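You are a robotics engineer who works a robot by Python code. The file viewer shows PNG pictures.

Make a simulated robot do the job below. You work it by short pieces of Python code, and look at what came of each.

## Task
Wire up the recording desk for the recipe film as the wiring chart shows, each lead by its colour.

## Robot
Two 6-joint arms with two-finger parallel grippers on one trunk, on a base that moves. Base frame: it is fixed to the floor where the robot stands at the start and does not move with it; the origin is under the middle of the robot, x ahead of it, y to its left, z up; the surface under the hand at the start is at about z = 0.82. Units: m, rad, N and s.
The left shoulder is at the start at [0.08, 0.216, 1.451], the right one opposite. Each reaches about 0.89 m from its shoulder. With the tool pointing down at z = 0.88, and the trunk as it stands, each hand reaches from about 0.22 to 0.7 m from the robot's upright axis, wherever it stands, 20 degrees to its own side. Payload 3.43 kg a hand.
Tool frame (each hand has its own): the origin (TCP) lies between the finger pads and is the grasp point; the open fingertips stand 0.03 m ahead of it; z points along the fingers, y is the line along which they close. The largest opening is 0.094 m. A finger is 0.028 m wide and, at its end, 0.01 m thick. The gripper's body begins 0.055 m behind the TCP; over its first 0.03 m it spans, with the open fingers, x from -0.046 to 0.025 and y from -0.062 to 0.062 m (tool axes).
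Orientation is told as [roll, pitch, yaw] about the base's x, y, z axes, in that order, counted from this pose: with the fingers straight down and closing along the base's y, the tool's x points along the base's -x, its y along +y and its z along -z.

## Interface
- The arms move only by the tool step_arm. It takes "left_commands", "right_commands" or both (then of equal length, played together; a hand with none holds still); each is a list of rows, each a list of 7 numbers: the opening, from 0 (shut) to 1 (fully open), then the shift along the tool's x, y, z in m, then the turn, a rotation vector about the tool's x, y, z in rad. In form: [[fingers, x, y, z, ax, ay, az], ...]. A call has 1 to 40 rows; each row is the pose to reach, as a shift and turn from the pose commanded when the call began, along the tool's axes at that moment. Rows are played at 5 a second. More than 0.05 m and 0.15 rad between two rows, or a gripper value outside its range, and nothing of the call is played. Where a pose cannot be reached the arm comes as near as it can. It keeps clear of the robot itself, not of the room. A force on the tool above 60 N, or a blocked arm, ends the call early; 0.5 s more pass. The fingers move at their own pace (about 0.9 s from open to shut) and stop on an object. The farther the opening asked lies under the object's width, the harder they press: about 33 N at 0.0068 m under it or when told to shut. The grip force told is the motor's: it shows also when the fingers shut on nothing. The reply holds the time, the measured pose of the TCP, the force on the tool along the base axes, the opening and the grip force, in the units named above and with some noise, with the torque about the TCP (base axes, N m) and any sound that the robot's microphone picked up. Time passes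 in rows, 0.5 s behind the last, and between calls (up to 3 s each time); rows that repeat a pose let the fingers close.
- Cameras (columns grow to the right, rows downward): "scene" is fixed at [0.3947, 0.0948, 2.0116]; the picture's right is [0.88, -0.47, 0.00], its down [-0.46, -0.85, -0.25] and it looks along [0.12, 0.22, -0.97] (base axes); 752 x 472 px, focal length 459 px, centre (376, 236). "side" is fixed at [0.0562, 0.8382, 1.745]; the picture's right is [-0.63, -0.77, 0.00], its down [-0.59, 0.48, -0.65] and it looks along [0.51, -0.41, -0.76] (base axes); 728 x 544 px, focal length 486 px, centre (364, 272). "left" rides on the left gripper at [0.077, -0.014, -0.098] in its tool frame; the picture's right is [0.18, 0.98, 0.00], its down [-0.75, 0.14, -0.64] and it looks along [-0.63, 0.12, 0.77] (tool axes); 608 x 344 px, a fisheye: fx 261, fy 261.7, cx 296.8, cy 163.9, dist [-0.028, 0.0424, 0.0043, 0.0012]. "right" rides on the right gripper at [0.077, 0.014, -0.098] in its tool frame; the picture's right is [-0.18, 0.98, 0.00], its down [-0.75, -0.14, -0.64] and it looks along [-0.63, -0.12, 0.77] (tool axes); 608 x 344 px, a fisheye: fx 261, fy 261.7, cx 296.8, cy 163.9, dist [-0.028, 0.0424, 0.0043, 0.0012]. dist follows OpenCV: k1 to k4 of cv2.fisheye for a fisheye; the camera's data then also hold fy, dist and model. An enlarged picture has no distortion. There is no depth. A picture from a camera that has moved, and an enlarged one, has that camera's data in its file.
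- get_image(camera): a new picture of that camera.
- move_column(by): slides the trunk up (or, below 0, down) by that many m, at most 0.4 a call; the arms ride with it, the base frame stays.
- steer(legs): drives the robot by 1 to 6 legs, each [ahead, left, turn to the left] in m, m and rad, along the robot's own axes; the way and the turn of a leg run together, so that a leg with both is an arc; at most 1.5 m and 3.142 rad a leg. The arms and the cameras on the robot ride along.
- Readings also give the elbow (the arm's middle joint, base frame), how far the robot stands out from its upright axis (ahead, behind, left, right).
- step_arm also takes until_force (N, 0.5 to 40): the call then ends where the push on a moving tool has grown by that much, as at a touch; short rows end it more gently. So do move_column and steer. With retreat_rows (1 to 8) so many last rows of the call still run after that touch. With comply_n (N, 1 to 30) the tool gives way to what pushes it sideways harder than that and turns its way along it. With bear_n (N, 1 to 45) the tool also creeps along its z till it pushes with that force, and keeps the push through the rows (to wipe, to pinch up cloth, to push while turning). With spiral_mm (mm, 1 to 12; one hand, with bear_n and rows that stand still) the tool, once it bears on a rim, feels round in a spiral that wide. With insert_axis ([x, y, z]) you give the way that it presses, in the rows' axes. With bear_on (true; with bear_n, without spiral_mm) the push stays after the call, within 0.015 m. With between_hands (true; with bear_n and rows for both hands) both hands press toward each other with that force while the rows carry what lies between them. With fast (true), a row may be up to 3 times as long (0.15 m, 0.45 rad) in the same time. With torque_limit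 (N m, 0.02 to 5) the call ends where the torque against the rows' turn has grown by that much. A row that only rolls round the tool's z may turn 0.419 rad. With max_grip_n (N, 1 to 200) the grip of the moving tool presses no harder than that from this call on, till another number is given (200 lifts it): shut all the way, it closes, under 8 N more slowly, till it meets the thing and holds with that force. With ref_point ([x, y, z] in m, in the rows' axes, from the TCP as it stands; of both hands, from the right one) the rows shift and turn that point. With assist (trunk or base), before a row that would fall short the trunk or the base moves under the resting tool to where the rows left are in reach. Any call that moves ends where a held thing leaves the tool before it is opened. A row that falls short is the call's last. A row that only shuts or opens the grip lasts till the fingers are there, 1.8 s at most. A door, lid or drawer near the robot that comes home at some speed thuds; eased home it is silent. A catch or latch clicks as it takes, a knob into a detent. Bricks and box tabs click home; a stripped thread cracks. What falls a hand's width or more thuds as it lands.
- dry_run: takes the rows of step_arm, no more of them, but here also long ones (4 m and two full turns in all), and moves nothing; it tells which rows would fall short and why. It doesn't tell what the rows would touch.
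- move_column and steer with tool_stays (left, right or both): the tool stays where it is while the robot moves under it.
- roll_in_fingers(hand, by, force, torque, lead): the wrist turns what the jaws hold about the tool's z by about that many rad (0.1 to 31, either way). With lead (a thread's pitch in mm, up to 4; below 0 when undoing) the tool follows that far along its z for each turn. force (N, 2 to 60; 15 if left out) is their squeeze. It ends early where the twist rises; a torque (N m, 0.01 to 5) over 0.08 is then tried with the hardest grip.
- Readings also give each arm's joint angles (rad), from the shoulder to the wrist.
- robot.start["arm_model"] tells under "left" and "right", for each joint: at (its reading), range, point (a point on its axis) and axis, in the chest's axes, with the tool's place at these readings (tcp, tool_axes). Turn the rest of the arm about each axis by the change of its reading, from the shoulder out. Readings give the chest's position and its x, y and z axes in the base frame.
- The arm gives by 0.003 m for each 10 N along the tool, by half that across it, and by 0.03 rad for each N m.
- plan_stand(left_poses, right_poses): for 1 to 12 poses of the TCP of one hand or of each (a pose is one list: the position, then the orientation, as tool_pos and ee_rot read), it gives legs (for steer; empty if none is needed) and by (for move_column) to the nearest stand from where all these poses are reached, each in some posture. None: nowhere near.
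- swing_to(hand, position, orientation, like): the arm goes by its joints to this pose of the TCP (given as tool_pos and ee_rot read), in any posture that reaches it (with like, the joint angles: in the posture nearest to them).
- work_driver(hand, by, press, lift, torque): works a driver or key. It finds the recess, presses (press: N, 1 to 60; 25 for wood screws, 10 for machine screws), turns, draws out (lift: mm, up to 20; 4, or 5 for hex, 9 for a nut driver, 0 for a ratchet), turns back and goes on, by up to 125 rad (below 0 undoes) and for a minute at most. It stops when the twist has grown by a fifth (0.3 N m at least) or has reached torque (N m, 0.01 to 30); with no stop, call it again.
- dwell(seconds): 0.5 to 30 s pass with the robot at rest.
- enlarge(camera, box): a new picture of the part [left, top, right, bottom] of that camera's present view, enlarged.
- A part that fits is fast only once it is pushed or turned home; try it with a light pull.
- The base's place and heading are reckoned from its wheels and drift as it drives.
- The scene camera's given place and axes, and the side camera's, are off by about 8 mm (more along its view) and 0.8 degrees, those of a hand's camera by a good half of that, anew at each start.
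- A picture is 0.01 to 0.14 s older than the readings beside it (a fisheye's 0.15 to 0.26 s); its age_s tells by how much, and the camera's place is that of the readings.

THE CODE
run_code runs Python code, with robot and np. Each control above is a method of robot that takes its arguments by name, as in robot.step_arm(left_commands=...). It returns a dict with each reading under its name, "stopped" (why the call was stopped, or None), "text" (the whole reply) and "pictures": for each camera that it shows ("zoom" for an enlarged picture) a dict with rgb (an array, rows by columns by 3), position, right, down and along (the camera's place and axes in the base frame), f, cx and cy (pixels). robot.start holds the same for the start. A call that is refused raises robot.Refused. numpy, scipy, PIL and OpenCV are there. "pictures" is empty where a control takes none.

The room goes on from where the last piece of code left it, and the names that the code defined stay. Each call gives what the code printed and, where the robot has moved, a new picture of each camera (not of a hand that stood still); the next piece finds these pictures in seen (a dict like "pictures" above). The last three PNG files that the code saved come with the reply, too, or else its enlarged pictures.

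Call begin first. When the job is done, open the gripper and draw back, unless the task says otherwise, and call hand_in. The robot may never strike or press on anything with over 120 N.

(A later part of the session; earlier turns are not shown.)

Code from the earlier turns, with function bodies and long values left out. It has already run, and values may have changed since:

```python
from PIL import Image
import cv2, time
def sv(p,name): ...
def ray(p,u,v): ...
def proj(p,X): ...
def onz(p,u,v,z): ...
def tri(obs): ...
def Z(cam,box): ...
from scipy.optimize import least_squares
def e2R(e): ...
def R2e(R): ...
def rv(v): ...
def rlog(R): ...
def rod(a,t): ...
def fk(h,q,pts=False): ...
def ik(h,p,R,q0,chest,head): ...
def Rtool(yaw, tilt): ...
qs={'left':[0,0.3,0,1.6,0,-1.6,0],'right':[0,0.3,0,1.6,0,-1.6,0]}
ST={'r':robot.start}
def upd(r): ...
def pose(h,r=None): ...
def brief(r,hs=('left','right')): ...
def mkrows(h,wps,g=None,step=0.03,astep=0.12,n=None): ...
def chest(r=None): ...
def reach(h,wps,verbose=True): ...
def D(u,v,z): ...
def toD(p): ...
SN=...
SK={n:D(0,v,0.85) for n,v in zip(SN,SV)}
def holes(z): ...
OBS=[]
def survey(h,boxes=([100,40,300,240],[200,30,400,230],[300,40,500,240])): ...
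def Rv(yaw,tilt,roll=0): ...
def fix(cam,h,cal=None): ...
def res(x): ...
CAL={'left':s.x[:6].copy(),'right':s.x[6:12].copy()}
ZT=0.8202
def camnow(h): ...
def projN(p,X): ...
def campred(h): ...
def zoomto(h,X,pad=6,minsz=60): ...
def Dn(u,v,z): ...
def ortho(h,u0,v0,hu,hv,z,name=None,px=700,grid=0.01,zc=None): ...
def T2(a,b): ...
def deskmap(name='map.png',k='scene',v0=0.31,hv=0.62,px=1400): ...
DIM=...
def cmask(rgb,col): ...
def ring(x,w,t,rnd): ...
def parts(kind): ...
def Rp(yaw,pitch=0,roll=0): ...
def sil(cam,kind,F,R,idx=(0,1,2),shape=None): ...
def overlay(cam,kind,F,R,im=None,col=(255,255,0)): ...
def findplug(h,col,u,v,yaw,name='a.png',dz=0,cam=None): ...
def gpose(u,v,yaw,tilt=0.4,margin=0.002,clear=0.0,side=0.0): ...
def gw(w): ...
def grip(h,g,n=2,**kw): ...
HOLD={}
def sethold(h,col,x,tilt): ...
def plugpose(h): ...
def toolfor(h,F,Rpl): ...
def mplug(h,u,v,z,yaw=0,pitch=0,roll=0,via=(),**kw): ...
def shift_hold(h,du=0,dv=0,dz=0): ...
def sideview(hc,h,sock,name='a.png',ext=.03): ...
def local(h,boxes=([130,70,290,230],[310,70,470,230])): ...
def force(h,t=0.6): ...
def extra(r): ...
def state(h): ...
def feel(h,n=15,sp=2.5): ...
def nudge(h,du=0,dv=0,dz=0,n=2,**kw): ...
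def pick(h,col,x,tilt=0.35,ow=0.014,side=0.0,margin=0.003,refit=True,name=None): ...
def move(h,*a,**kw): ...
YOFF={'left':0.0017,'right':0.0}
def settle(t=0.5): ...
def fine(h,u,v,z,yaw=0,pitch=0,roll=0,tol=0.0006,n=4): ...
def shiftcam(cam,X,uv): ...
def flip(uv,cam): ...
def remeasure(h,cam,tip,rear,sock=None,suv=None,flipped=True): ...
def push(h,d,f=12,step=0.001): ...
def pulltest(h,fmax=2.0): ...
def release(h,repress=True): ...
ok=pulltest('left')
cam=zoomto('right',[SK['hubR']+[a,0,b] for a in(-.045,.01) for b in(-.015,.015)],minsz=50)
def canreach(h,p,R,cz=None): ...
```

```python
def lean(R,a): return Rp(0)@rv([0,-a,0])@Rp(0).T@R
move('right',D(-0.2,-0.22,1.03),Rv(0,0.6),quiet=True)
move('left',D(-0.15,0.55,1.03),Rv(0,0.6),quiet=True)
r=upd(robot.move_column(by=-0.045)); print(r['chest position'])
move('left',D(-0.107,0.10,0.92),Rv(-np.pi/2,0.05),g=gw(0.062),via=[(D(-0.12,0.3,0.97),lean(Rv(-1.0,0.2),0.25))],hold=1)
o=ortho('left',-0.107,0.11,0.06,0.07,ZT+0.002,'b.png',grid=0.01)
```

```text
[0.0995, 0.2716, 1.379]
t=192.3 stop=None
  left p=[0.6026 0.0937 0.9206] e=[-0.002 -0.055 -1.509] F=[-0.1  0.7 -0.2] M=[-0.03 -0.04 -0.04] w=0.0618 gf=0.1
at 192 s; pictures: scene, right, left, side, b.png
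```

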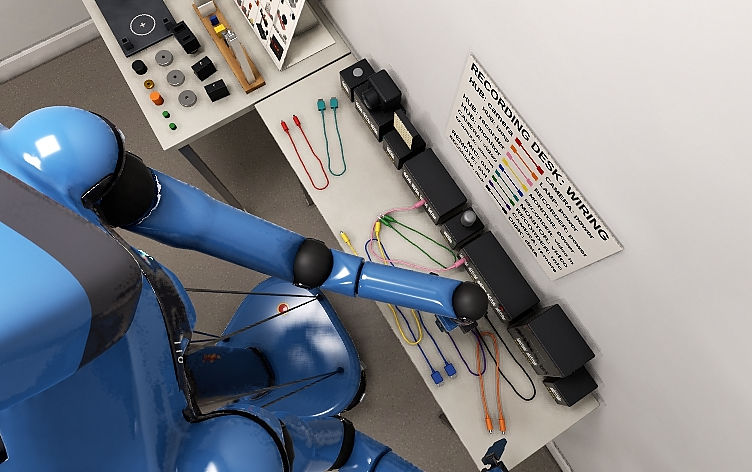

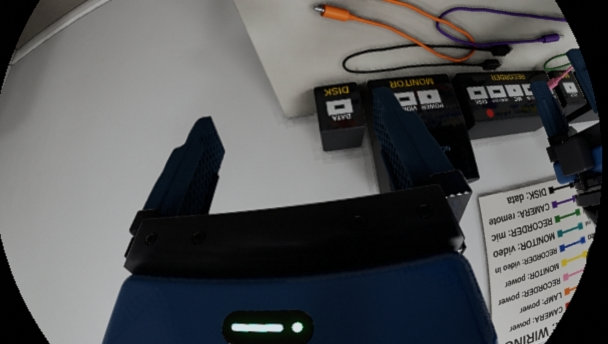

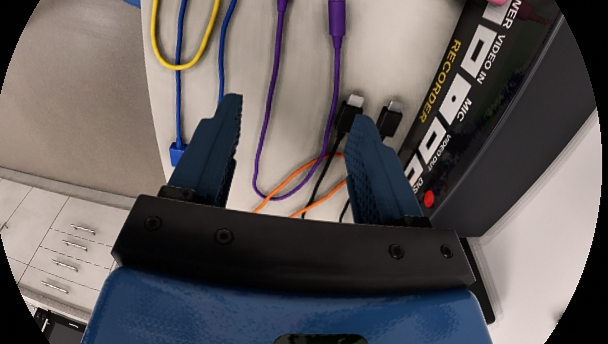

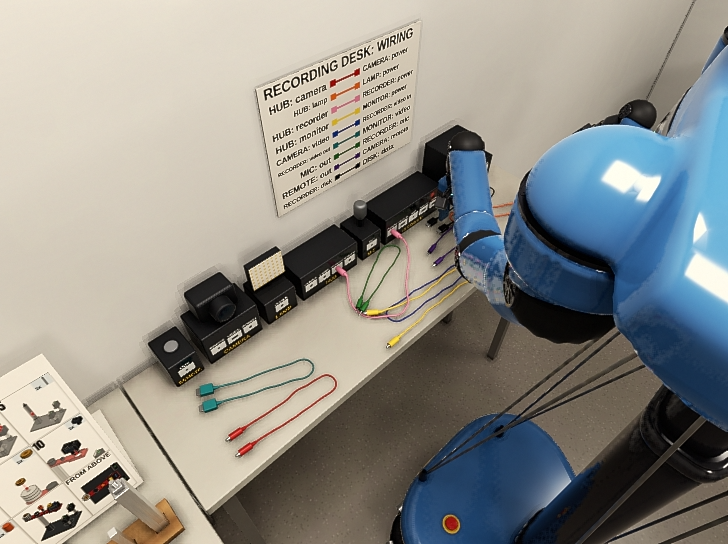

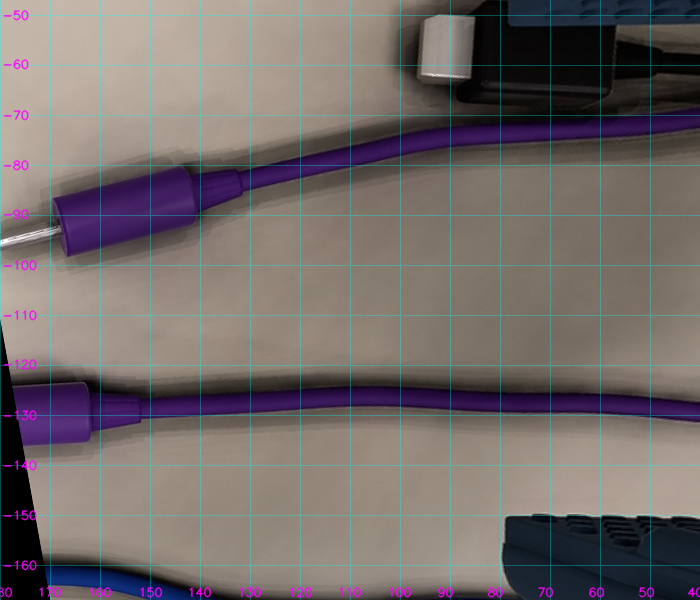

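```python
settle()
ims=[]
FZ={}
for h in ('left','right'):
    p,R=pose(h); w=ST['r'][h+'_width']; row=[]
    for sy in (-1,1):
        P=np.array([[sx*.0135,sy*w/2+YOFF[h],z] for sx,z in ((1,.005),(1,.03),(-1,.03),(-1,.005))])
        Q=p+P@R.T; cam=zoomto(h,Q,minsz=80); FZ[h,sy]=(cam,p,R,w)
        im=cam['rgb'].copy(); im=np.clip(im*1.8,0,255).astype(np.uint8)
        cv2.polylines(im,[np.round(projN(cam,Q)*16).astype(np.int32)],False,(255,255,0),1,cv2.LINE_AA,4)
        row.append(im[:608,:608])
    Image.fromarray(np.hstack([cv2.copyMakeBorder(i,0,608-i.shape[0],0,608-i.shape[1],0) for i in row])).save(h+'.png')
```

```text
at 193 s; pictures: scene, side, left.png, right.png
```

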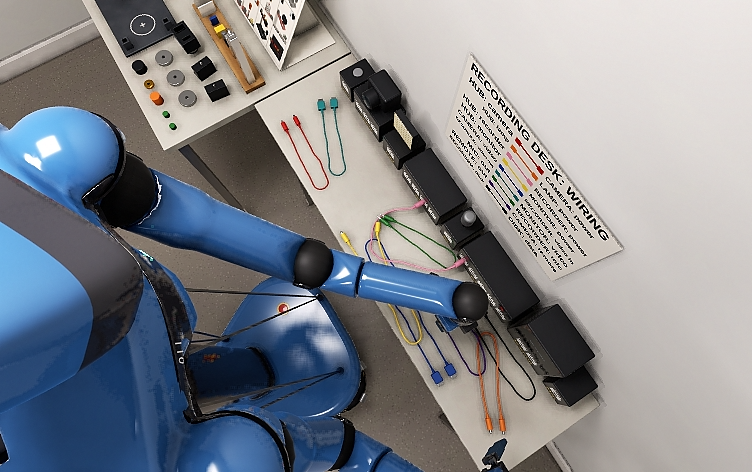

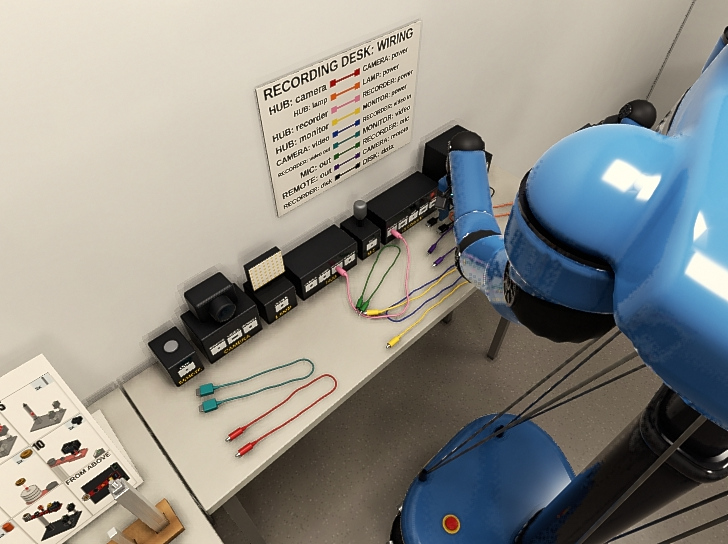

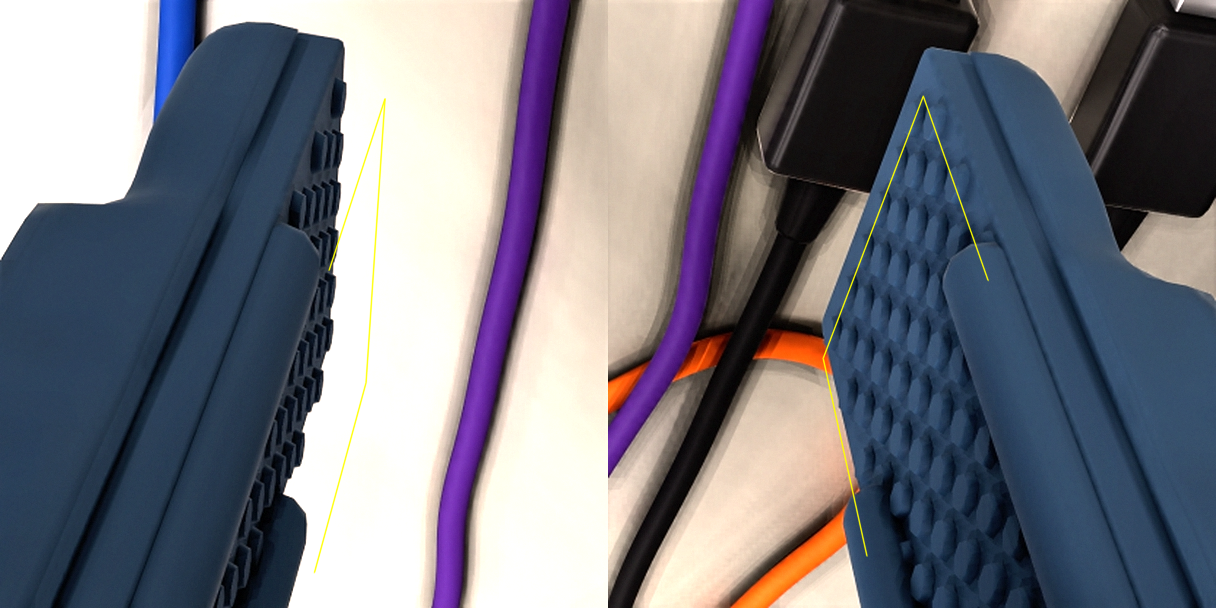

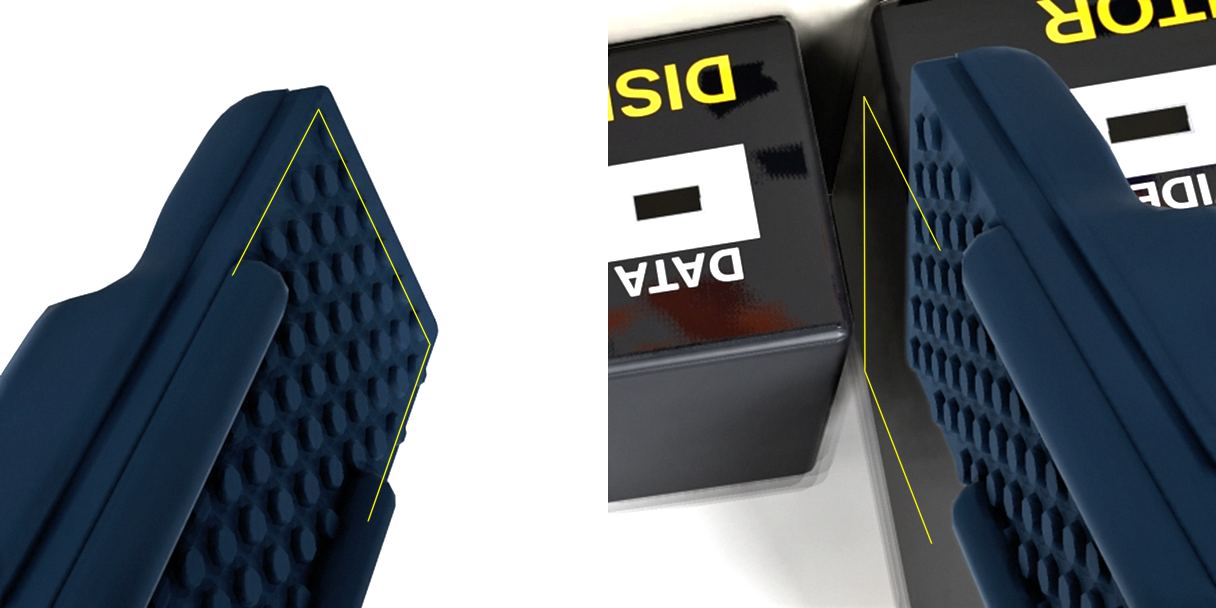

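```python
def unfix(cam,h,c):
    M2=np.array([cam['right'],cam['down'],cam['along']]).T; M=M2@rv(c[3:]).T
    o={a:b for a,b in cam.items() if a!='rgb'}; o['right'],o['down'],o['along']=M.T; o['position']=cam['position']-M@c[:3]; return o
FO=[('left',-1,1,(343,38)),('left',1,1,(320,48)),('left',1,-1,(215,320)),('right',-1,1,(324,87)),('right',-1,-1,(438,332)),('right',1,1,(304,62)),('right',1,-1,(299,358))]
FZr={k:(unfix(v[0],k[0],CAL[k[0]]),)+v[1:] for k,v in FZ.items()}
def res2(x,wf,OB):
    cal={'left':x[:6],'right':x[6:12]}; b,xw,zt=x[12:15]; X=x[15:].reshape(-1,3); out=[]
    cache={}
    for h,n,cam,c in OB:
        if id(cam) not in cache: cache[id(cam)]=fix(cam,h,cal[h])
        o,d=ray(cache[id(cam)],*c); out.append(np.cross(X[SN.index(n)]-o,d)*1000)
    fo=[]
    for h,sy,sx,uv in FO:
        cam,p,R,w=FZr[h,sy]; o,d=ray(fix(cam,h,cal[h]),*uv); fo.append(np.cross(p+R@[sx*xw,sy*(w/2+b),zt]-o,d)*1000*wf)
    return np.r_[np.concatenate(out),np.concatenate(fo),x[0:3]/0.005*.3,x[3:6]/0.008*.3,x[6:9]/0.005*.3,x[9:12]/0.008*.3,(b-.001)/.001,(xw-.014)/.0003,(zt-.03)/.0003]
x0=np.r_[CAL['left'],CAL['right'],.001,.014,.03,np.concatenate([SK[n] for n in SN])]
for wf in (0.01,5):
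    s2=least_squares(res2,x0,args=(wf,OBS),x_scale=0.001)
    N=len(OBS); e=np.linalg.norm(s2.fun[:3*N].reshape(-1,3),axis=1); print(wf,s2.x[:6],s2.x[6:12],s2.x[12:15],'rms',np.sqrt((e**2).mean()),np.median(e),'finger',np.linalg.norm(s2.fun[3*N:3*N+21].reshape(-1,3),axis=1)/wf)
    print(np.array([toD(q) for q in s2.x[15:].reshape(-1,3)])[[0,4,7,9,12,17]])
```

```text
0.01 [ 0.0012 -0.0016 -0.0004  0.0013 -0.0018  0.0019] [ 0.0025 -0.0009 -0.0056 -0.0091  0.0018 -0.001 ] [0.001 0.014 0.03 ] rms 0.8442579025482613 0.6338811690941284 finger [3.6112 3.3085 3.7838 2.4558 2.4438 3.3742 3.0885]
[[ 0.0005  0.7995  0.8587]
 [-0.001   0.5591  0.8595]
 [ 0.0002  0.3942  0.8591]
 [-0.0006  0.2792  0.8596]
 [-0.0001  0.1276  0.8593]
 [-0.001  -0.1756  0.8599]]
5 [ 0.0012  0.0034 -0.0012  0.0117 -0.0046  0.0039] [-0.0004  0.0004 -0.0062 -0.0129  0.0062 -0.0003] [0.0019 0.0142 0.0303] rms 0.9903613301799791 0.8228256689280953 finger [0.2834 0.2161 0.4712 0.2043 0.1344 0.2269 0.435 ]
[[ 0.0016  0.7992  0.861 ]
 [-0.0007  0.5583  0.8622]
 [ 0.0007  0.3935  0.8616]
 [ 0.0004  0.2778  0.8615]
 [-0.0002  0.1258  0.8615]
 [-0.0003 -0.1776  0.8618]]
at 193 s; pictures: none, as the robot has not moved
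```

```python
OBS1=list(OBS); OBS=[]
def runviews(h,views):
    for u,v,z,yw,ti,ro in views:
        try:
            move(h,D(u,v,z),Rv(yw,ti,ro),g=1.0,quiet=True); settle(2.0)
            c=fix(campred(h),h); uv=projN(c,np.array([SK[n] for n in SN])); d=np.array([np.linalg.norm(SK[n]-c['position']) for n in SN])
            ok=(d<0.3)&(uv[:,0]>50)&(uv[:,0]<560)&(uv[:,1]>15)&(uv[:,1]<215); boxes=[]; rest=[tuple(q) for q in uv[ok]]
            rest.sort()
            while rest and len(boxes)<3:
                g=[q for q in rest if q[0]<rest[0][0]+120]; rest=[q for q in rest if q not in g]; m=np.mean([np.min(g,0),np.max(g,0)],0)
                x0_=int(np.clip(m[0]-100,0,408)); y0_=int(np.clip(m[1]-100,0,144)); boxes.append([x0_,y0_,x0_+200,y0_+200])
            print(survey(h,boxes),end=' ')
        except AssertionError as e: print('skip',end=' ')
move('left',D(-0.11,0.15,0.95),Rv(-np.pi/2,0.3),quiet=True)
runviews('left',[(-.10,.16,.92,-1.4,.4,0),(-.10,.18,.92,-.8,.4,0),(-.09,.28,.92,0,.35,0),(-.10,.56,.92,-1.3,.45,0),(-.10,.70,.92,-.8,.5,0),(-.09,.66,.90,0,.2,0),(-.09,.68,.89,0,.8,0),(-.15,.66,.93,0,.5,0),(-.10,.66,.91,.8,.4,0),(-.10,.70,.91,1.35,.35,0),(-.10,.55,.91,.6,.4,0),(-.075,.56,.885,0,.35,0)])
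move('left',D(-0.16,0.68,1.0),Rv(0,0.5),quiet=True)
move('right',D(-0.14,-0.12,0.95),Rv(0,0.5),quiet=True)
runviews('right',[(-.09,-.10,.90,0,.35,0),(-.11,-.10,.91,-.8,.4,0),(-.11,-.06,.91,-1.4,.4,0),(-.10,.1,.91,-1.35,.35,0),(-.10,.09,.91,-.7,.4,0),(-.08,.09,.90,0,.15,0),(-.09,.09,.89,0,.8,0),(-.15,.09,.93,0,.5,0),(-.075,.10,.887,0,.35,0),(-.10,.09,.92,.8,.4,0),(-.10,.11,.92,1.3,.3,0),(-.11,.30,.92,.6,.4,0)])
move('right',D(-0.16,-0.1,1.0),Rv(0,0.5),quiet=True)
OBS2=list(OBS)
for wf in (0.01,5):
    s2=least_squares(res2,x0,args=(wf,OBS2),x_scale=0.001)
    N=len(OBS2); e=np.linalg.norm(s2.fun[:3*N].reshape(-1,3),axis=1); print(N,wf,s2.x[:6],s2.x[6:12],s2.x[12:15],'rms',np.sqrt((e**2).mean()),np.median(e),'finger',np.linalg.norm(s2.fun[3*N:3*N+21].reshape(-1,3),axis=1)/wf)
    print(np.array([toD(q) for q in s2.x[15:].reshape(-1,3)])[[0,2,4,5,9,12,16]])
sv(Z('scene',[250,50,620,450]),'a.png')
```

```text
1 7 6 3 3 6 8 3 2 0 5 2 4 1 1 1 3 5 8 3 7 4 2 4 89 0.01 [-0.0009  0.0001  0.0019  0.0084  0.006  -0.0003] [ 0.0005  0.0019 -0.0029 -0.0032  0.0131 -0.003 ] [0.001 0.014 0.03 ] rms 0.8393123806453057 0.7137887741140344 finger [2.4021 2.2783 3.0693 2.3403 2.2919 1.7699 1.9978]
[[ 0.0015  0.8005  0.8577]
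 [ 0.0014  0.6853  0.8588]
 [ 0.0007  0.5608  0.8593]
 [ 0.0016  0.476   0.8595]
 [ 0.0014  0.2804  0.8596]
 [ 0.0022  0.1281  0.8595]
 [ 0.0038 -0.0799  0.8592]]
89 5 [ 0.0007  0.0038  0.002   0.0171 -0.0015  0.0028] [-0.0018  0.0004 -0.0037 -0.0109  0.0141  0.0002] [0.0011 0.0139 0.0301] rms 1.0835168515132365 0.8112842683135686 finger [0.3794 0.2396 0.5439 0.2152 0.197  0.2774 0.4767]
[[ 0.003   0.8     0.8593]
 [ 0.0026  0.685   0.8602]
 [ 0.0024  0.5606  0.8604]
 [ 0.0021  0.4752  0.8609]
 [ 0.0035  0.2804  0.8598]
 [ 0.0031  0.1264  0.8596]
 [ 0.0031 -0.0817  0.859 ]]
at 286 s; pictures: scene, right, left, side, a.png
```

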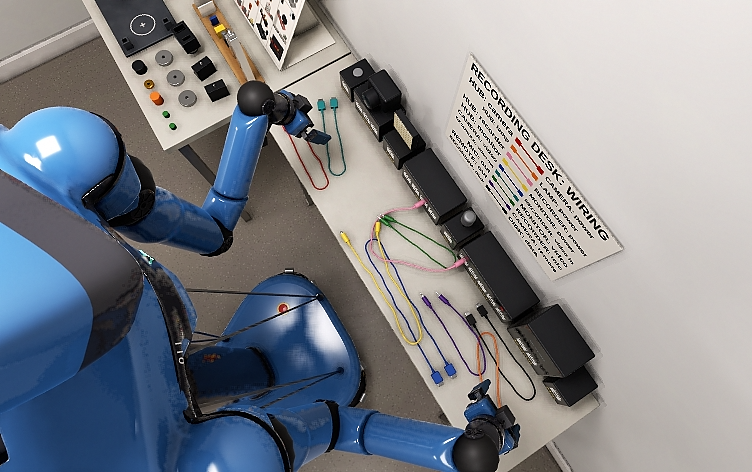

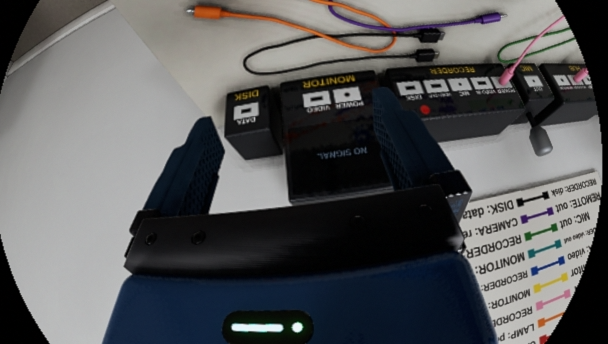

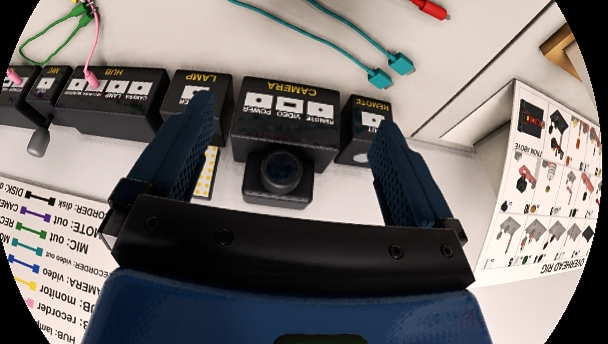

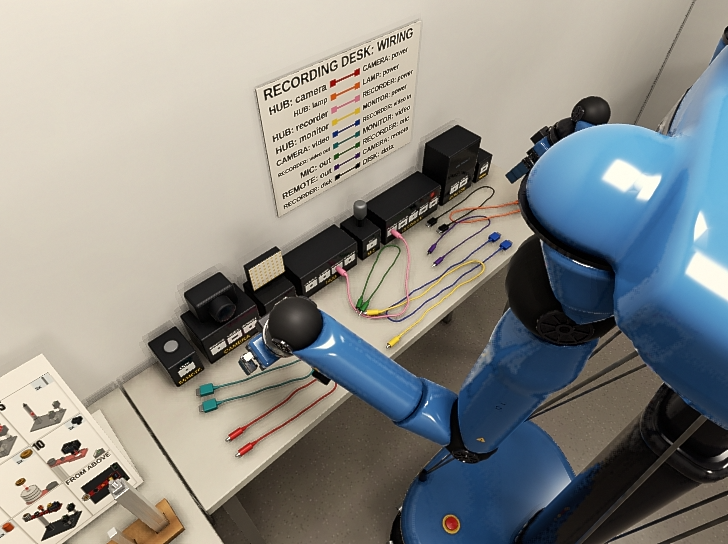

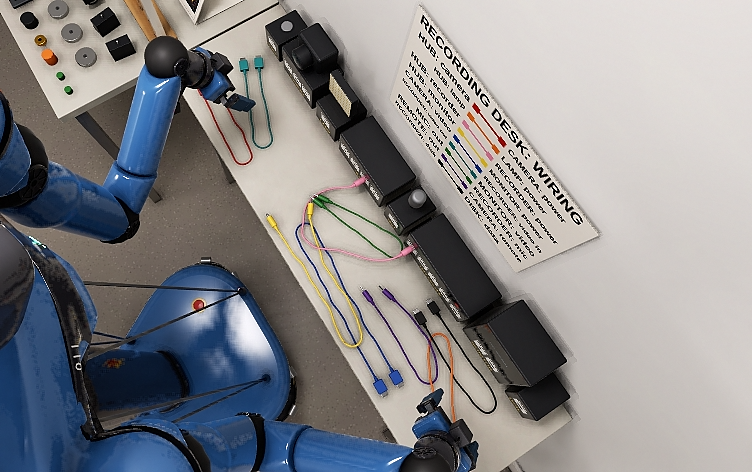

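```python
OB=OBS1+OBS2
s2=least_squares(res2,x0,args=(8,OB),x_scale=0.001)
N=len(OB); e=np.linalg.norm(s2.fun[:3*N].reshape(-1,3),axis=1); print(s2.x[:6],s2.x[6:12],s2.x[12:15],'rms',np.sqrt((e**2).mean()),'finger',np.linalg.norm(s2.fun[3*N:3*N+21].reshape(-1,3),axis=1)/8)
CAL['left'],CAL['right']=s2.x[:6].copy(),s2.x[6:12].copy()
P=s2.x[15:].reshape(-1,3); b=np.polyfit(P[:,1],P[:,0],1); A0=float(-np.arctan(b[0])); O0=np.array([np.polyval(b,0.31),0.31,0]); ZS=float(P[:,2].mean())
SVv={n:float(toD(P[i])[1]) for i,n in enumerate(SN)}; SK={n:D(0,SVv[n],ZS) for n in SN}
print(A0,O0,ZS,{n:round(v,4) for n,v in SVv.items()})
YOFF={'left':0.0,'right':0.0}
move('right',D(-0.2,-0.22,1.0),Rv(0,0.6),quiet=True)
move('left',D(-0.107,0.10,0.92),Rv(-np.pi/2,0.03),g=gw(0.062),via=[(D(-0.12,0.3,0.97),lean(Rv(-1.0,0.2),0.25))],hold=1)
o=ortho('left',-0.107,0.11,0.06,0.07,ZT+0.002,'b.png',grid=0.01)
```

```text
[ 0.0011  0.0032  0.0011  0.0132 -0.0041  0.0034] [-0.001   0.     -0.0044 -0.0131  0.01   -0.    ] [0.0013 0.014  0.0304] rms 1.2211530932131038 finger [0.339  0.257  0.4766 0.2298 0.1829 0.2346 0.4542]
0.06653300341866945 [0.701 0.31  0.   ] 0.8604674540781722 {'remote': 0.7996, 'camR': 0.7242, 'camV': 0.684, 'camP': 0.6443, 'lamp': 0.5594, 'hubC': 0.4744, 'hubL': 0.4339, 'hubR': 0.3939, 'hubM': 0.3534, 'mic': 0.2787, 'recP': 0.2059, 'recVI': 0.1662, 'recM': 0.1261, 'recVO': 0.0862, 'recD': 0.0463, 'monP': -0.0429, 'monV': -0.0819, 'disk': -0.1773}
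t=292.4 stop=None
  left p=[0.6082 0.0955 0.9184] e=[ 0.    -0.029 -1.507] F=[-0.1 -0.3  0.1] M=[ 0.   -0.01  0.01] w=0.0617 gf=0.0
at 292 s; pictures: scene, right, left, side, b.png
```

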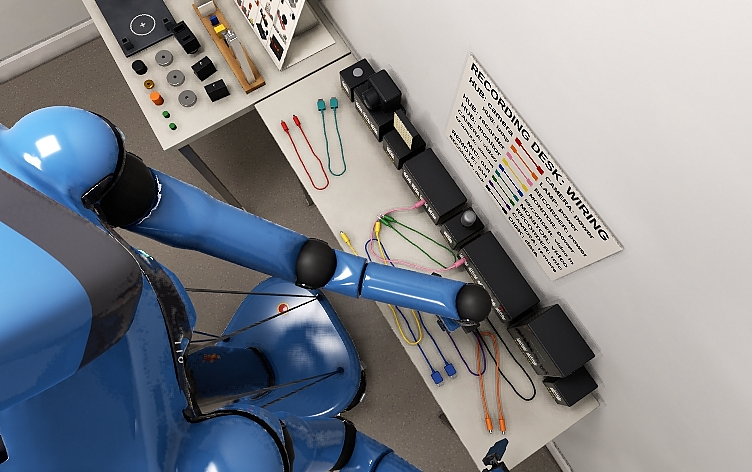

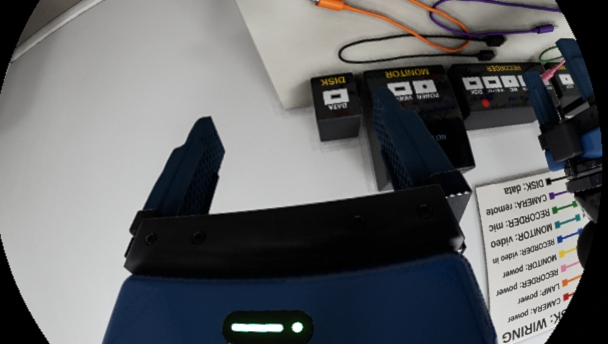

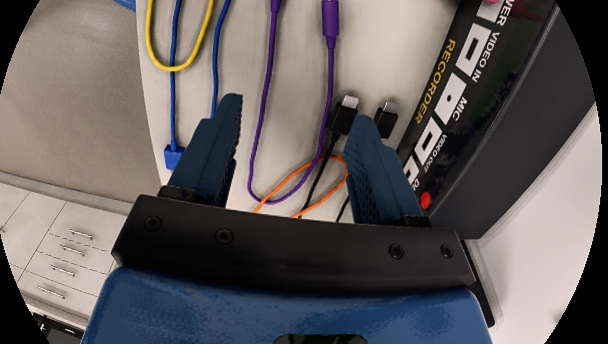

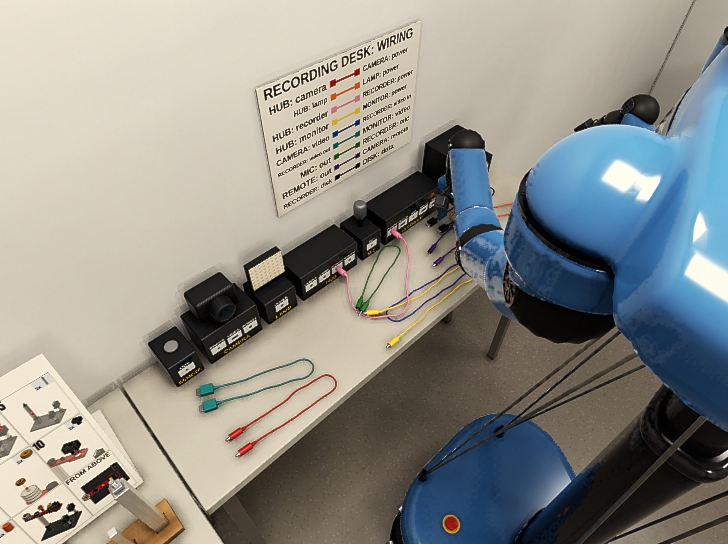

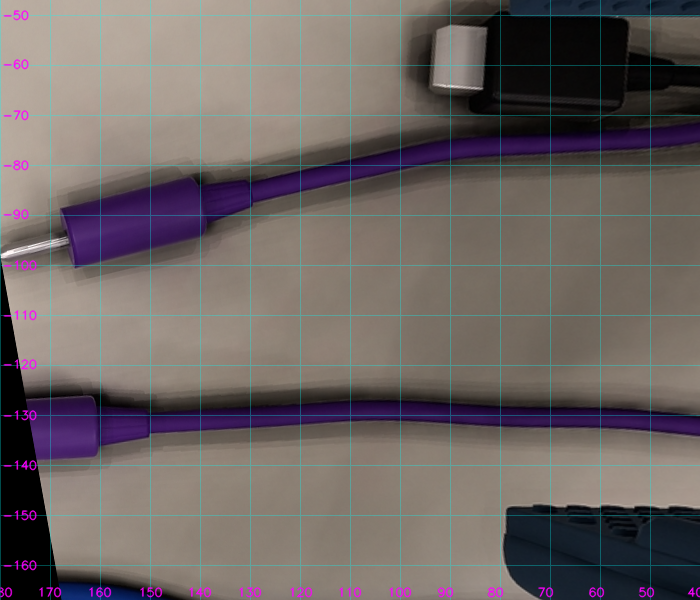

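```python
def pinch(h,u,v,yaw,ow,f=12,zoff=0.0):
    R=Rv(yaw,0.0); p=D(u,v,ZT+0.0304+zoff)
    move(h,p+[0,0,0.025],R,g=gw(ow),hold=1,quiet=True)
    r=move(h,p+[0,0,0.007],R,step=0.005,until_force=3,quiet=True)
    if r['stopped']: print('early touch',r[h+'_tool_pos'][2]-p[2]); return False
    r=move(h,p+[0,0,-0.003],R,step=0.0015,until_force=2.5,quiet=True)
    dz=r[h+'_tool_pos'][2]-p[2]; print('touch dz %.4f'%dz)
    if dz>0.002: return False
    grip(h,0.0,4,max_grip_n=f); return True
print(pinch('left',-0.105,0.113,-np.pi/2,0.064))
p,R=pose('left'); move('left',p+[0,0,0.05],R,step=0.012)
zz=Z('left',[220,10,380,170]); sv(zz,'b.png')
```

```text
t=296.8 stop=stopped in row 8 (left hand): the force on the tool changed by as much as was asked; the commanded pose now lies on the row's line, as far along as the tool got
  left p=[0.6092 0.1067 0.8496] e=[-0.001  0.001 -1.497] F=[0.9 0.1 0.8] M=[-0.06 -0.04  0.03] w=0.0637 gf=0.0
touch dz -0.0010
t=301.6 stop=None
  left p=[0.6093 0.1067 0.8496] e=[-0.001  0.    -1.497] F=[-0.2 -0.9 -1. ] M=[-0.02  0.03  0.02] w=0.0064 gf=13.5
True
t=303.0 stop=None
  left p=[0.6072 0.1075 0.9003] e=[-0.001  0.    -1.497] F=[ 0.   0.8 -0.9] M=[-0.01  0.03  0.01] w=0.0064 gf=13.7
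at 303 s; pictures: scene, left, side, b.png
```

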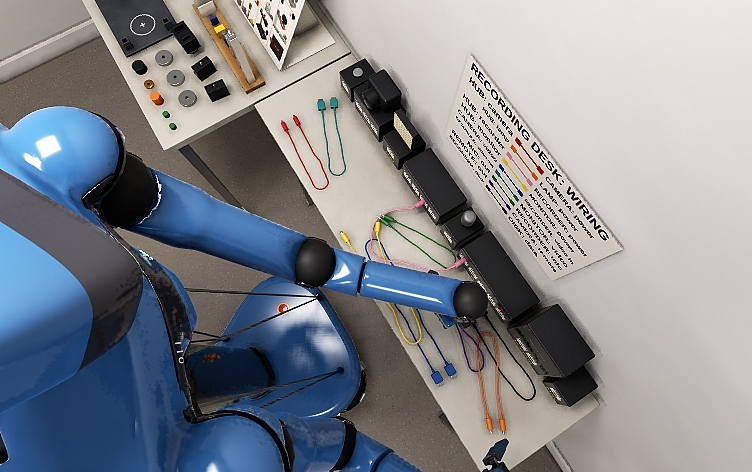

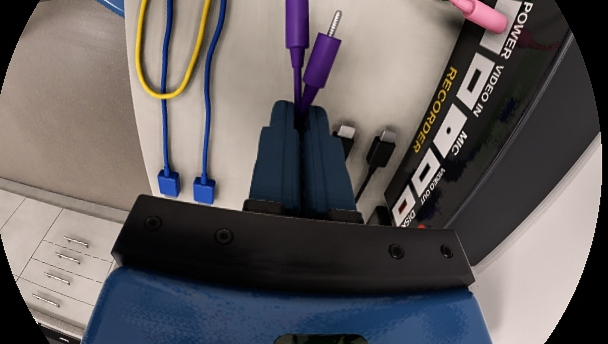

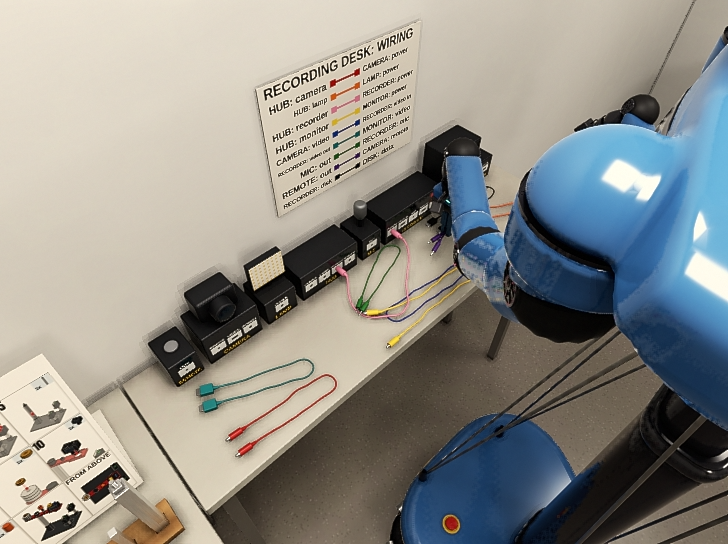

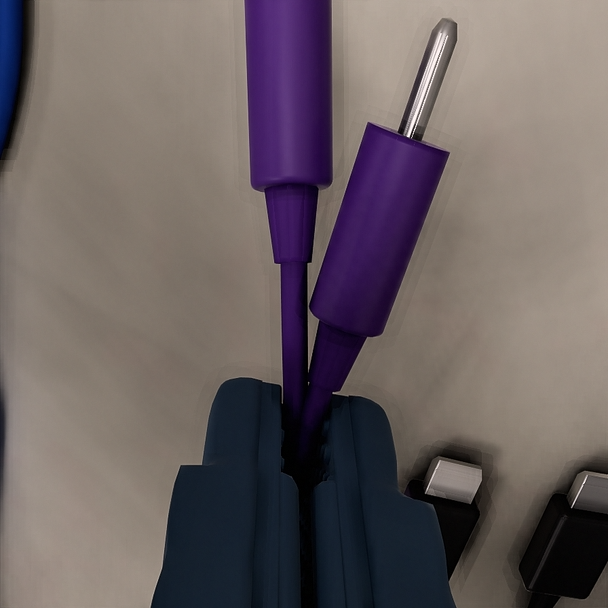

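```python
Ry_=Rv(-np.pi/2,0)
move('left',D(-0.09,0.11,1.03),lean(Ry_,0.3),step=0.02)
move('left',D(-0.075,0.50,1.03),lean(Ry_,0.5),step=0.025,via=[(D(-0.085,0.3,1.03),lean(Ry_,0.5))])
sv(Z('side',[200,150,500,400]),'b.png')
```

```text
t=305.0 stop=None
  left p=[0.6258 0.1034 1.0299] e=[ 0.3    0.001 -1.504] F=[-0.1  0.   0.1] M=[-0.03  0.05  0.02] w=0.0064 gf=14.4
t=308.9 stop=None
  left p=[0.6147 0.4954 1.0286] e=[ 0.5   -0.003 -1.507] F=[-0.3  0.4  0. ] M=[0.01 0.05 0.01] w=0.0064 gf=14.0
at 309 s; pictures: scene, left, side, b.png
```

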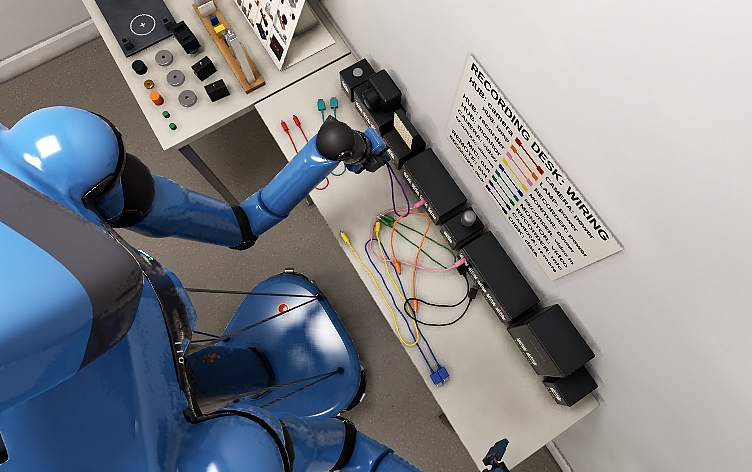

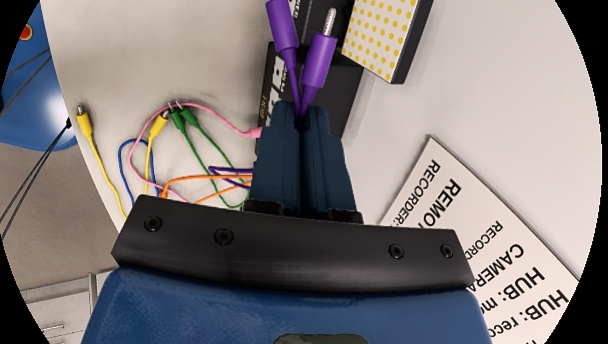

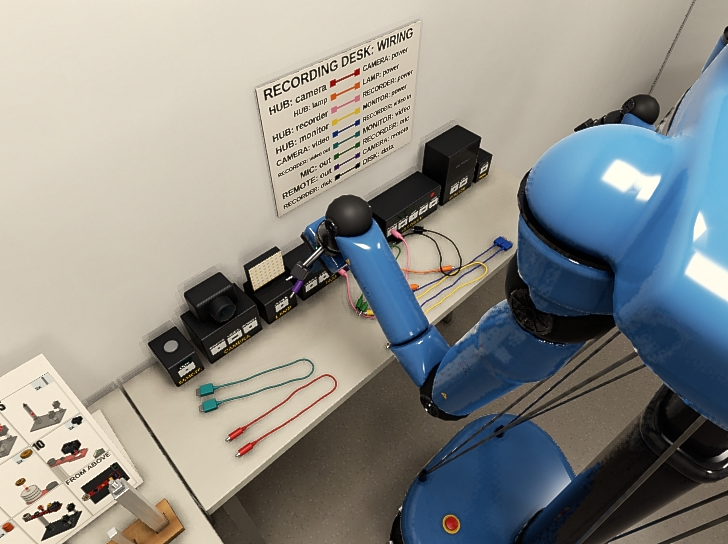

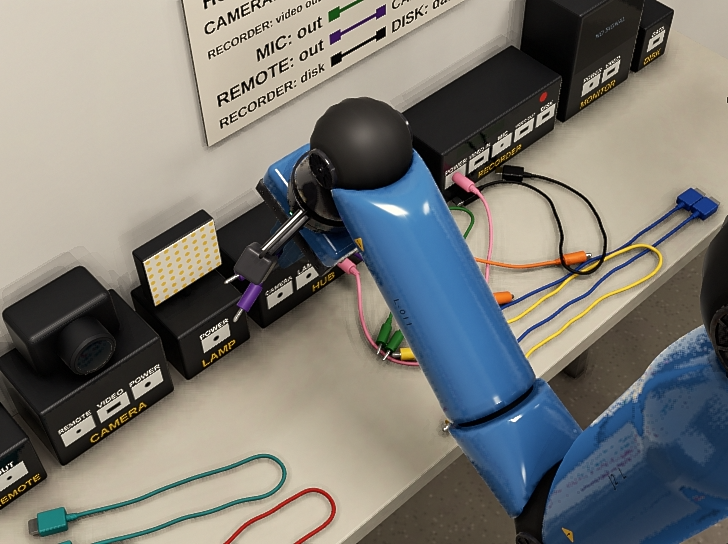

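```python
sv(Z('scene',[350,150,500,330]),'a.png')
move('right',D(-0.14,0.10,0.99),lean(Rv(1.3,0.5),0.1),via=[(D(-0.18,-0.1,1.02),Rv(0.6,0.6))],g=1.0,hold=1)
sv(Z('right',[180,0,420,200]),'b.png')
_=ortho('scene',-0.11,0.25,0.15,0.3,ZT+0.003,'c.png',px=1000,grid=0.05)
```

```text
Traceback (most recent call last):
  File "code37", line 3, in <module>
    move('right',D(-0.14,0.10,0.99),lean(Rv(1.3,0.5),0.1),via=[(D(-0.18,-0.1,1.02),Rv(0.6,0.6))],g=1.0,hold=1)
    ~~~~^^^^^^^^^^^^^^^^^^^^^^^^^^^^^^^^^^^^^^^^^^^^^^^^^^^^^^^^^^^^^^^^^^^^^^^^^^^^^^^^^^^^^^^^^^^^^^^^^^^^^^
  File "code23", line 18, in move
    return _m(h,*a,**kw)
  File "code6", line 17, in move
    assert w[0]<0.003, ('unreachable',w,q)
           ^^^^^^^^^^
AssertionError: ('unreachable', (np.float64(0.00597241218379938), np.float64(0.0)), array([ 0.2667,  0.0779,  0.    ,  2.0838,  0.5819, -1.9901, -1.2999]))
at 309 s; pictures: a.png
```

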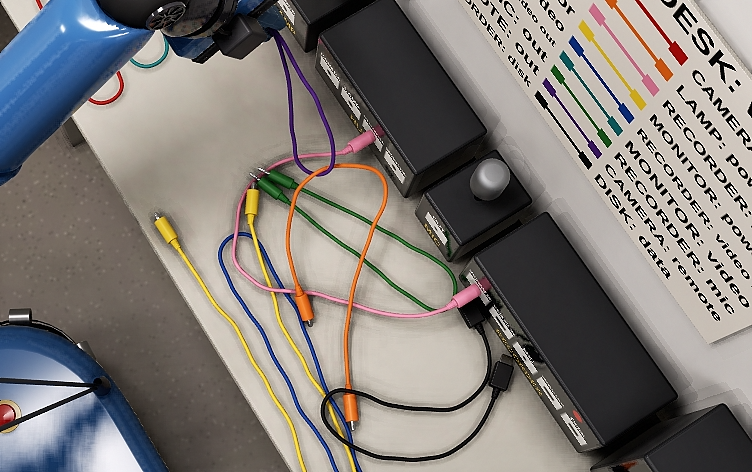

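```python
move('right',D(-0.14,0.14,0.96),lean(Rv(1.1,0.55),0.15),via=[(D(-0.18,-0.1,1.0),Rv(0.6,0.6))],g=1.0,hold=1)
sv(Z('right',[180,0,420,200]),'b.png')
_=ortho('scene',-0.11,0.25,0.15,0.3,ZT+0.003,'c.png',px=1000,grid=0.05)
```

```text
t=312.7 stop=None
  right p=[0.5751 0.1304 0.9613] e=[-0.166 -0.613  1.261] F=[-0.2 -0.5  0. ] M=[-0.01  0.02  0.02] w=0.0937 gf=0.1
at 313 s; pictures: scene, right, side, b.png, c.png
```

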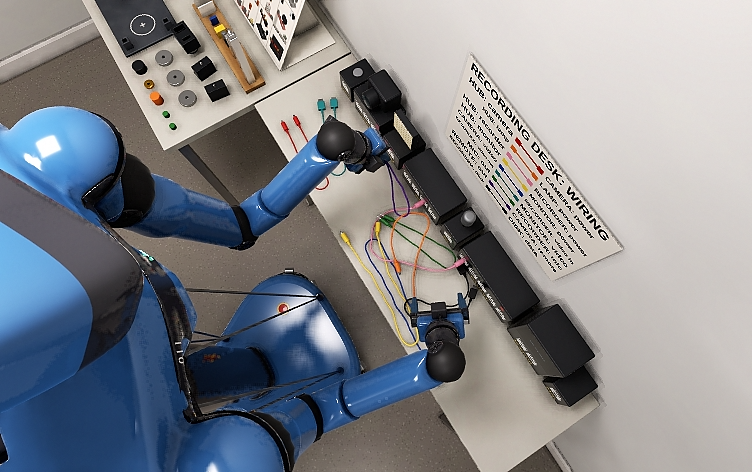

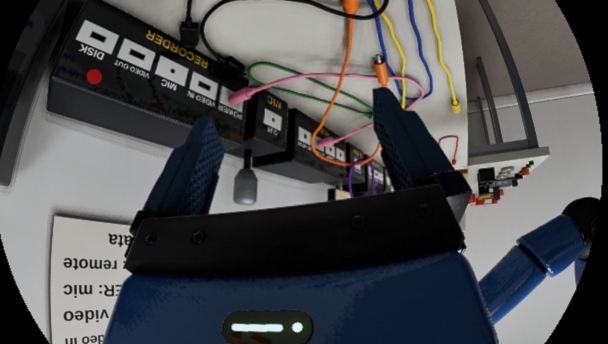

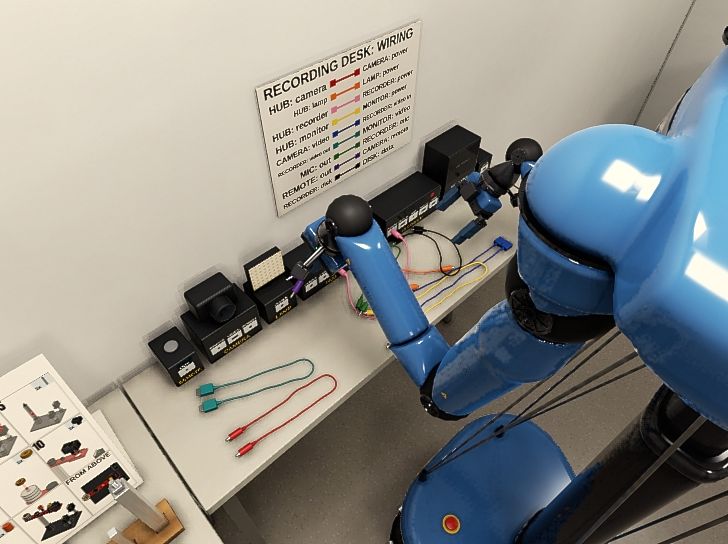

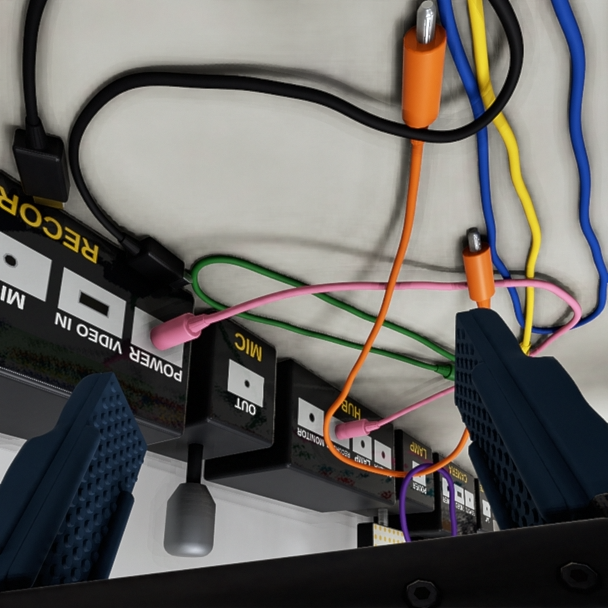

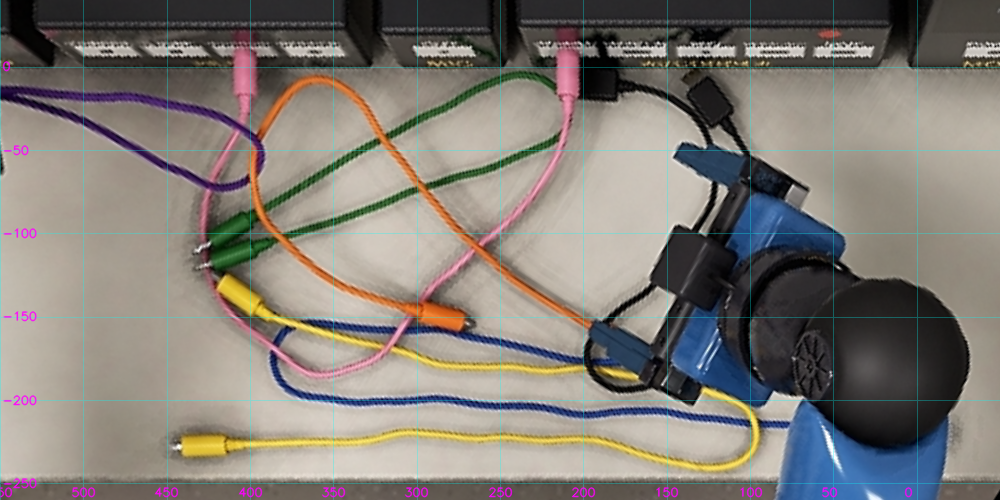

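```python
move('right',D(-0.12,0.17,0.95),lean(Rv(1.3,0.15),0.1),g=1.0,hold=1)
o=ortho('right',-0.115,0.15,0.11,0.08,ZT+0.004,'b.png',grid=0.02,px=800)
```

```text
t=314.2 stop=None
  right p=[0.589  0.1647 0.9471] e=[-0.098 -0.177  1.378] F=[-0.7  0.4 -0.6] M=[ 0.02 -0.01  0.01] w=0.0937 gf=0.0
at 314 s; pictures: scene, right, side, b.png
```

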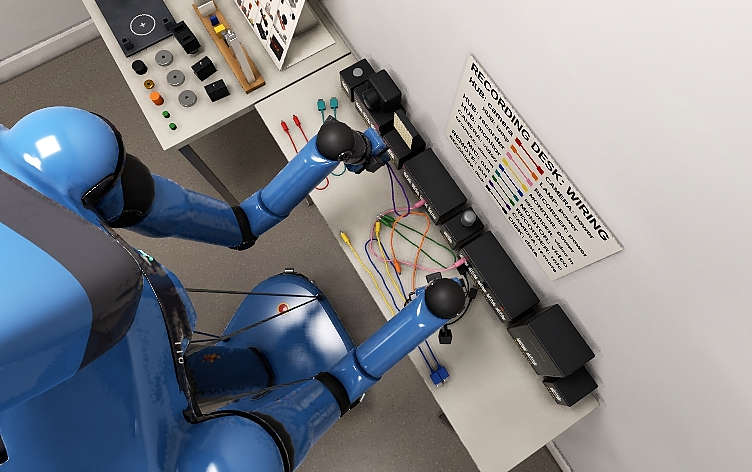

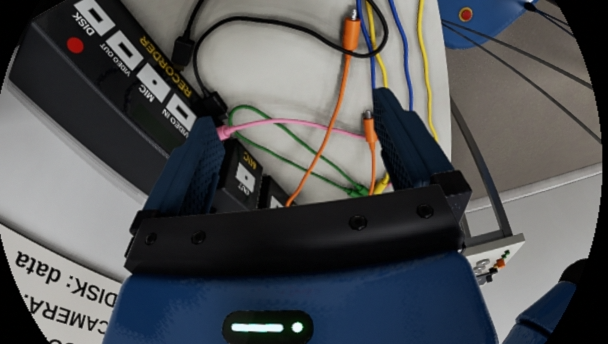

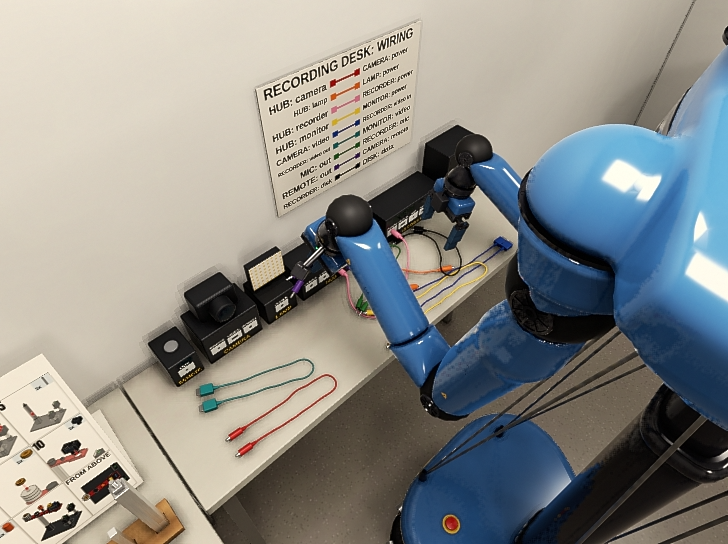

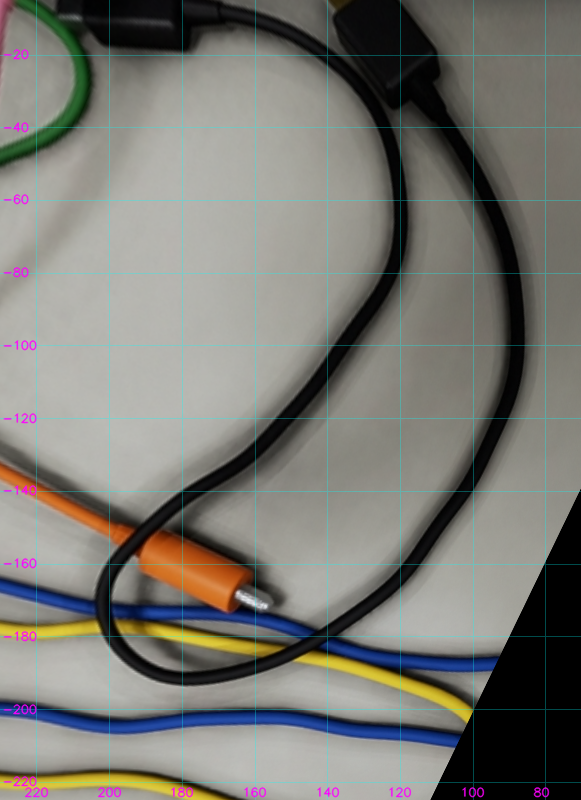

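```python
move('right',D(-0.078,0.105,0.92),Rv(0,0.0),g=gw(0.056),quiet=True)
print(pinch('right',-0.078,0.105,0.0,0.056))
move('right',D(-0.10,0.06,0.91),Rv(0.1,0),step=0.012,via=[(D(-0.082,0.095,0.875),None)])
move('right',D(-0.11,0.03,0.98),lean(Rv(0.3,0),0.15),step=0.015)
sv(Z('scene',[380,220,540,400]),'a.png'); sv(Z('side',[370,170,530,310]),'b.png')
```

```text
t=321.7 stop=stopped in row 7 (right hand): the force on the tool changed by as much as was asked; the commanded pose now lies on the row's line, as far along as the tool got
  right p=[0.6377 0.1015 0.8505] e=[0.005 0.    0.066] F=[-1.5  0.5  1. ] M=[-0.03  0.02 -0.06] w=0.0561 gf=0.0
touch dz -0.0001
t=326.3 stop=None
  right p=[0.6399 0.1021 0.8499] e=[-0.001 -0.001  0.064] F=[-0.5 -0.3  0. ] M=[ 0.01  0.01 -0.03] w=0.0068 gf=15.0
True
t=328.5 stop=None
  right p=[0.6164 0.0537 0.9109] e=[-0.002  0.     0.172] F=[-0.7 -0.5 -0.4] M=[ 0.02 -0.01 -0.02] w=0.0068 gf=15.4
Traceback (most recent call last):
  File "code40", line 5, in <module>
    move('right',D(-0.11,0.03,0.98),lean(Rv(0.3,0),0.15),step=0.015)
    ~~~~^^^^^^^^^^^^^^^^^^^^^^^^^^^^^^^^^^^^^^^^^^^^^^^^^^^^^^^^^^^^
  File "code23", line 18, in move
    return _m(h,*a,**kw)
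  File "code6", line 17, in move
    assert w[0]<0.003, ('unreachable',w,q)
           ^^^^^^^^^^
AssertionError: ('unreachable', (np.float64(0.011330476500697798), np.float64(0.0)), array([ 0.1721,  0.1932,  0.    ,  1.993 ,  0.0281, -2.0071, -0.455 ]))
at 329 s; pictures: scene, right, side
```

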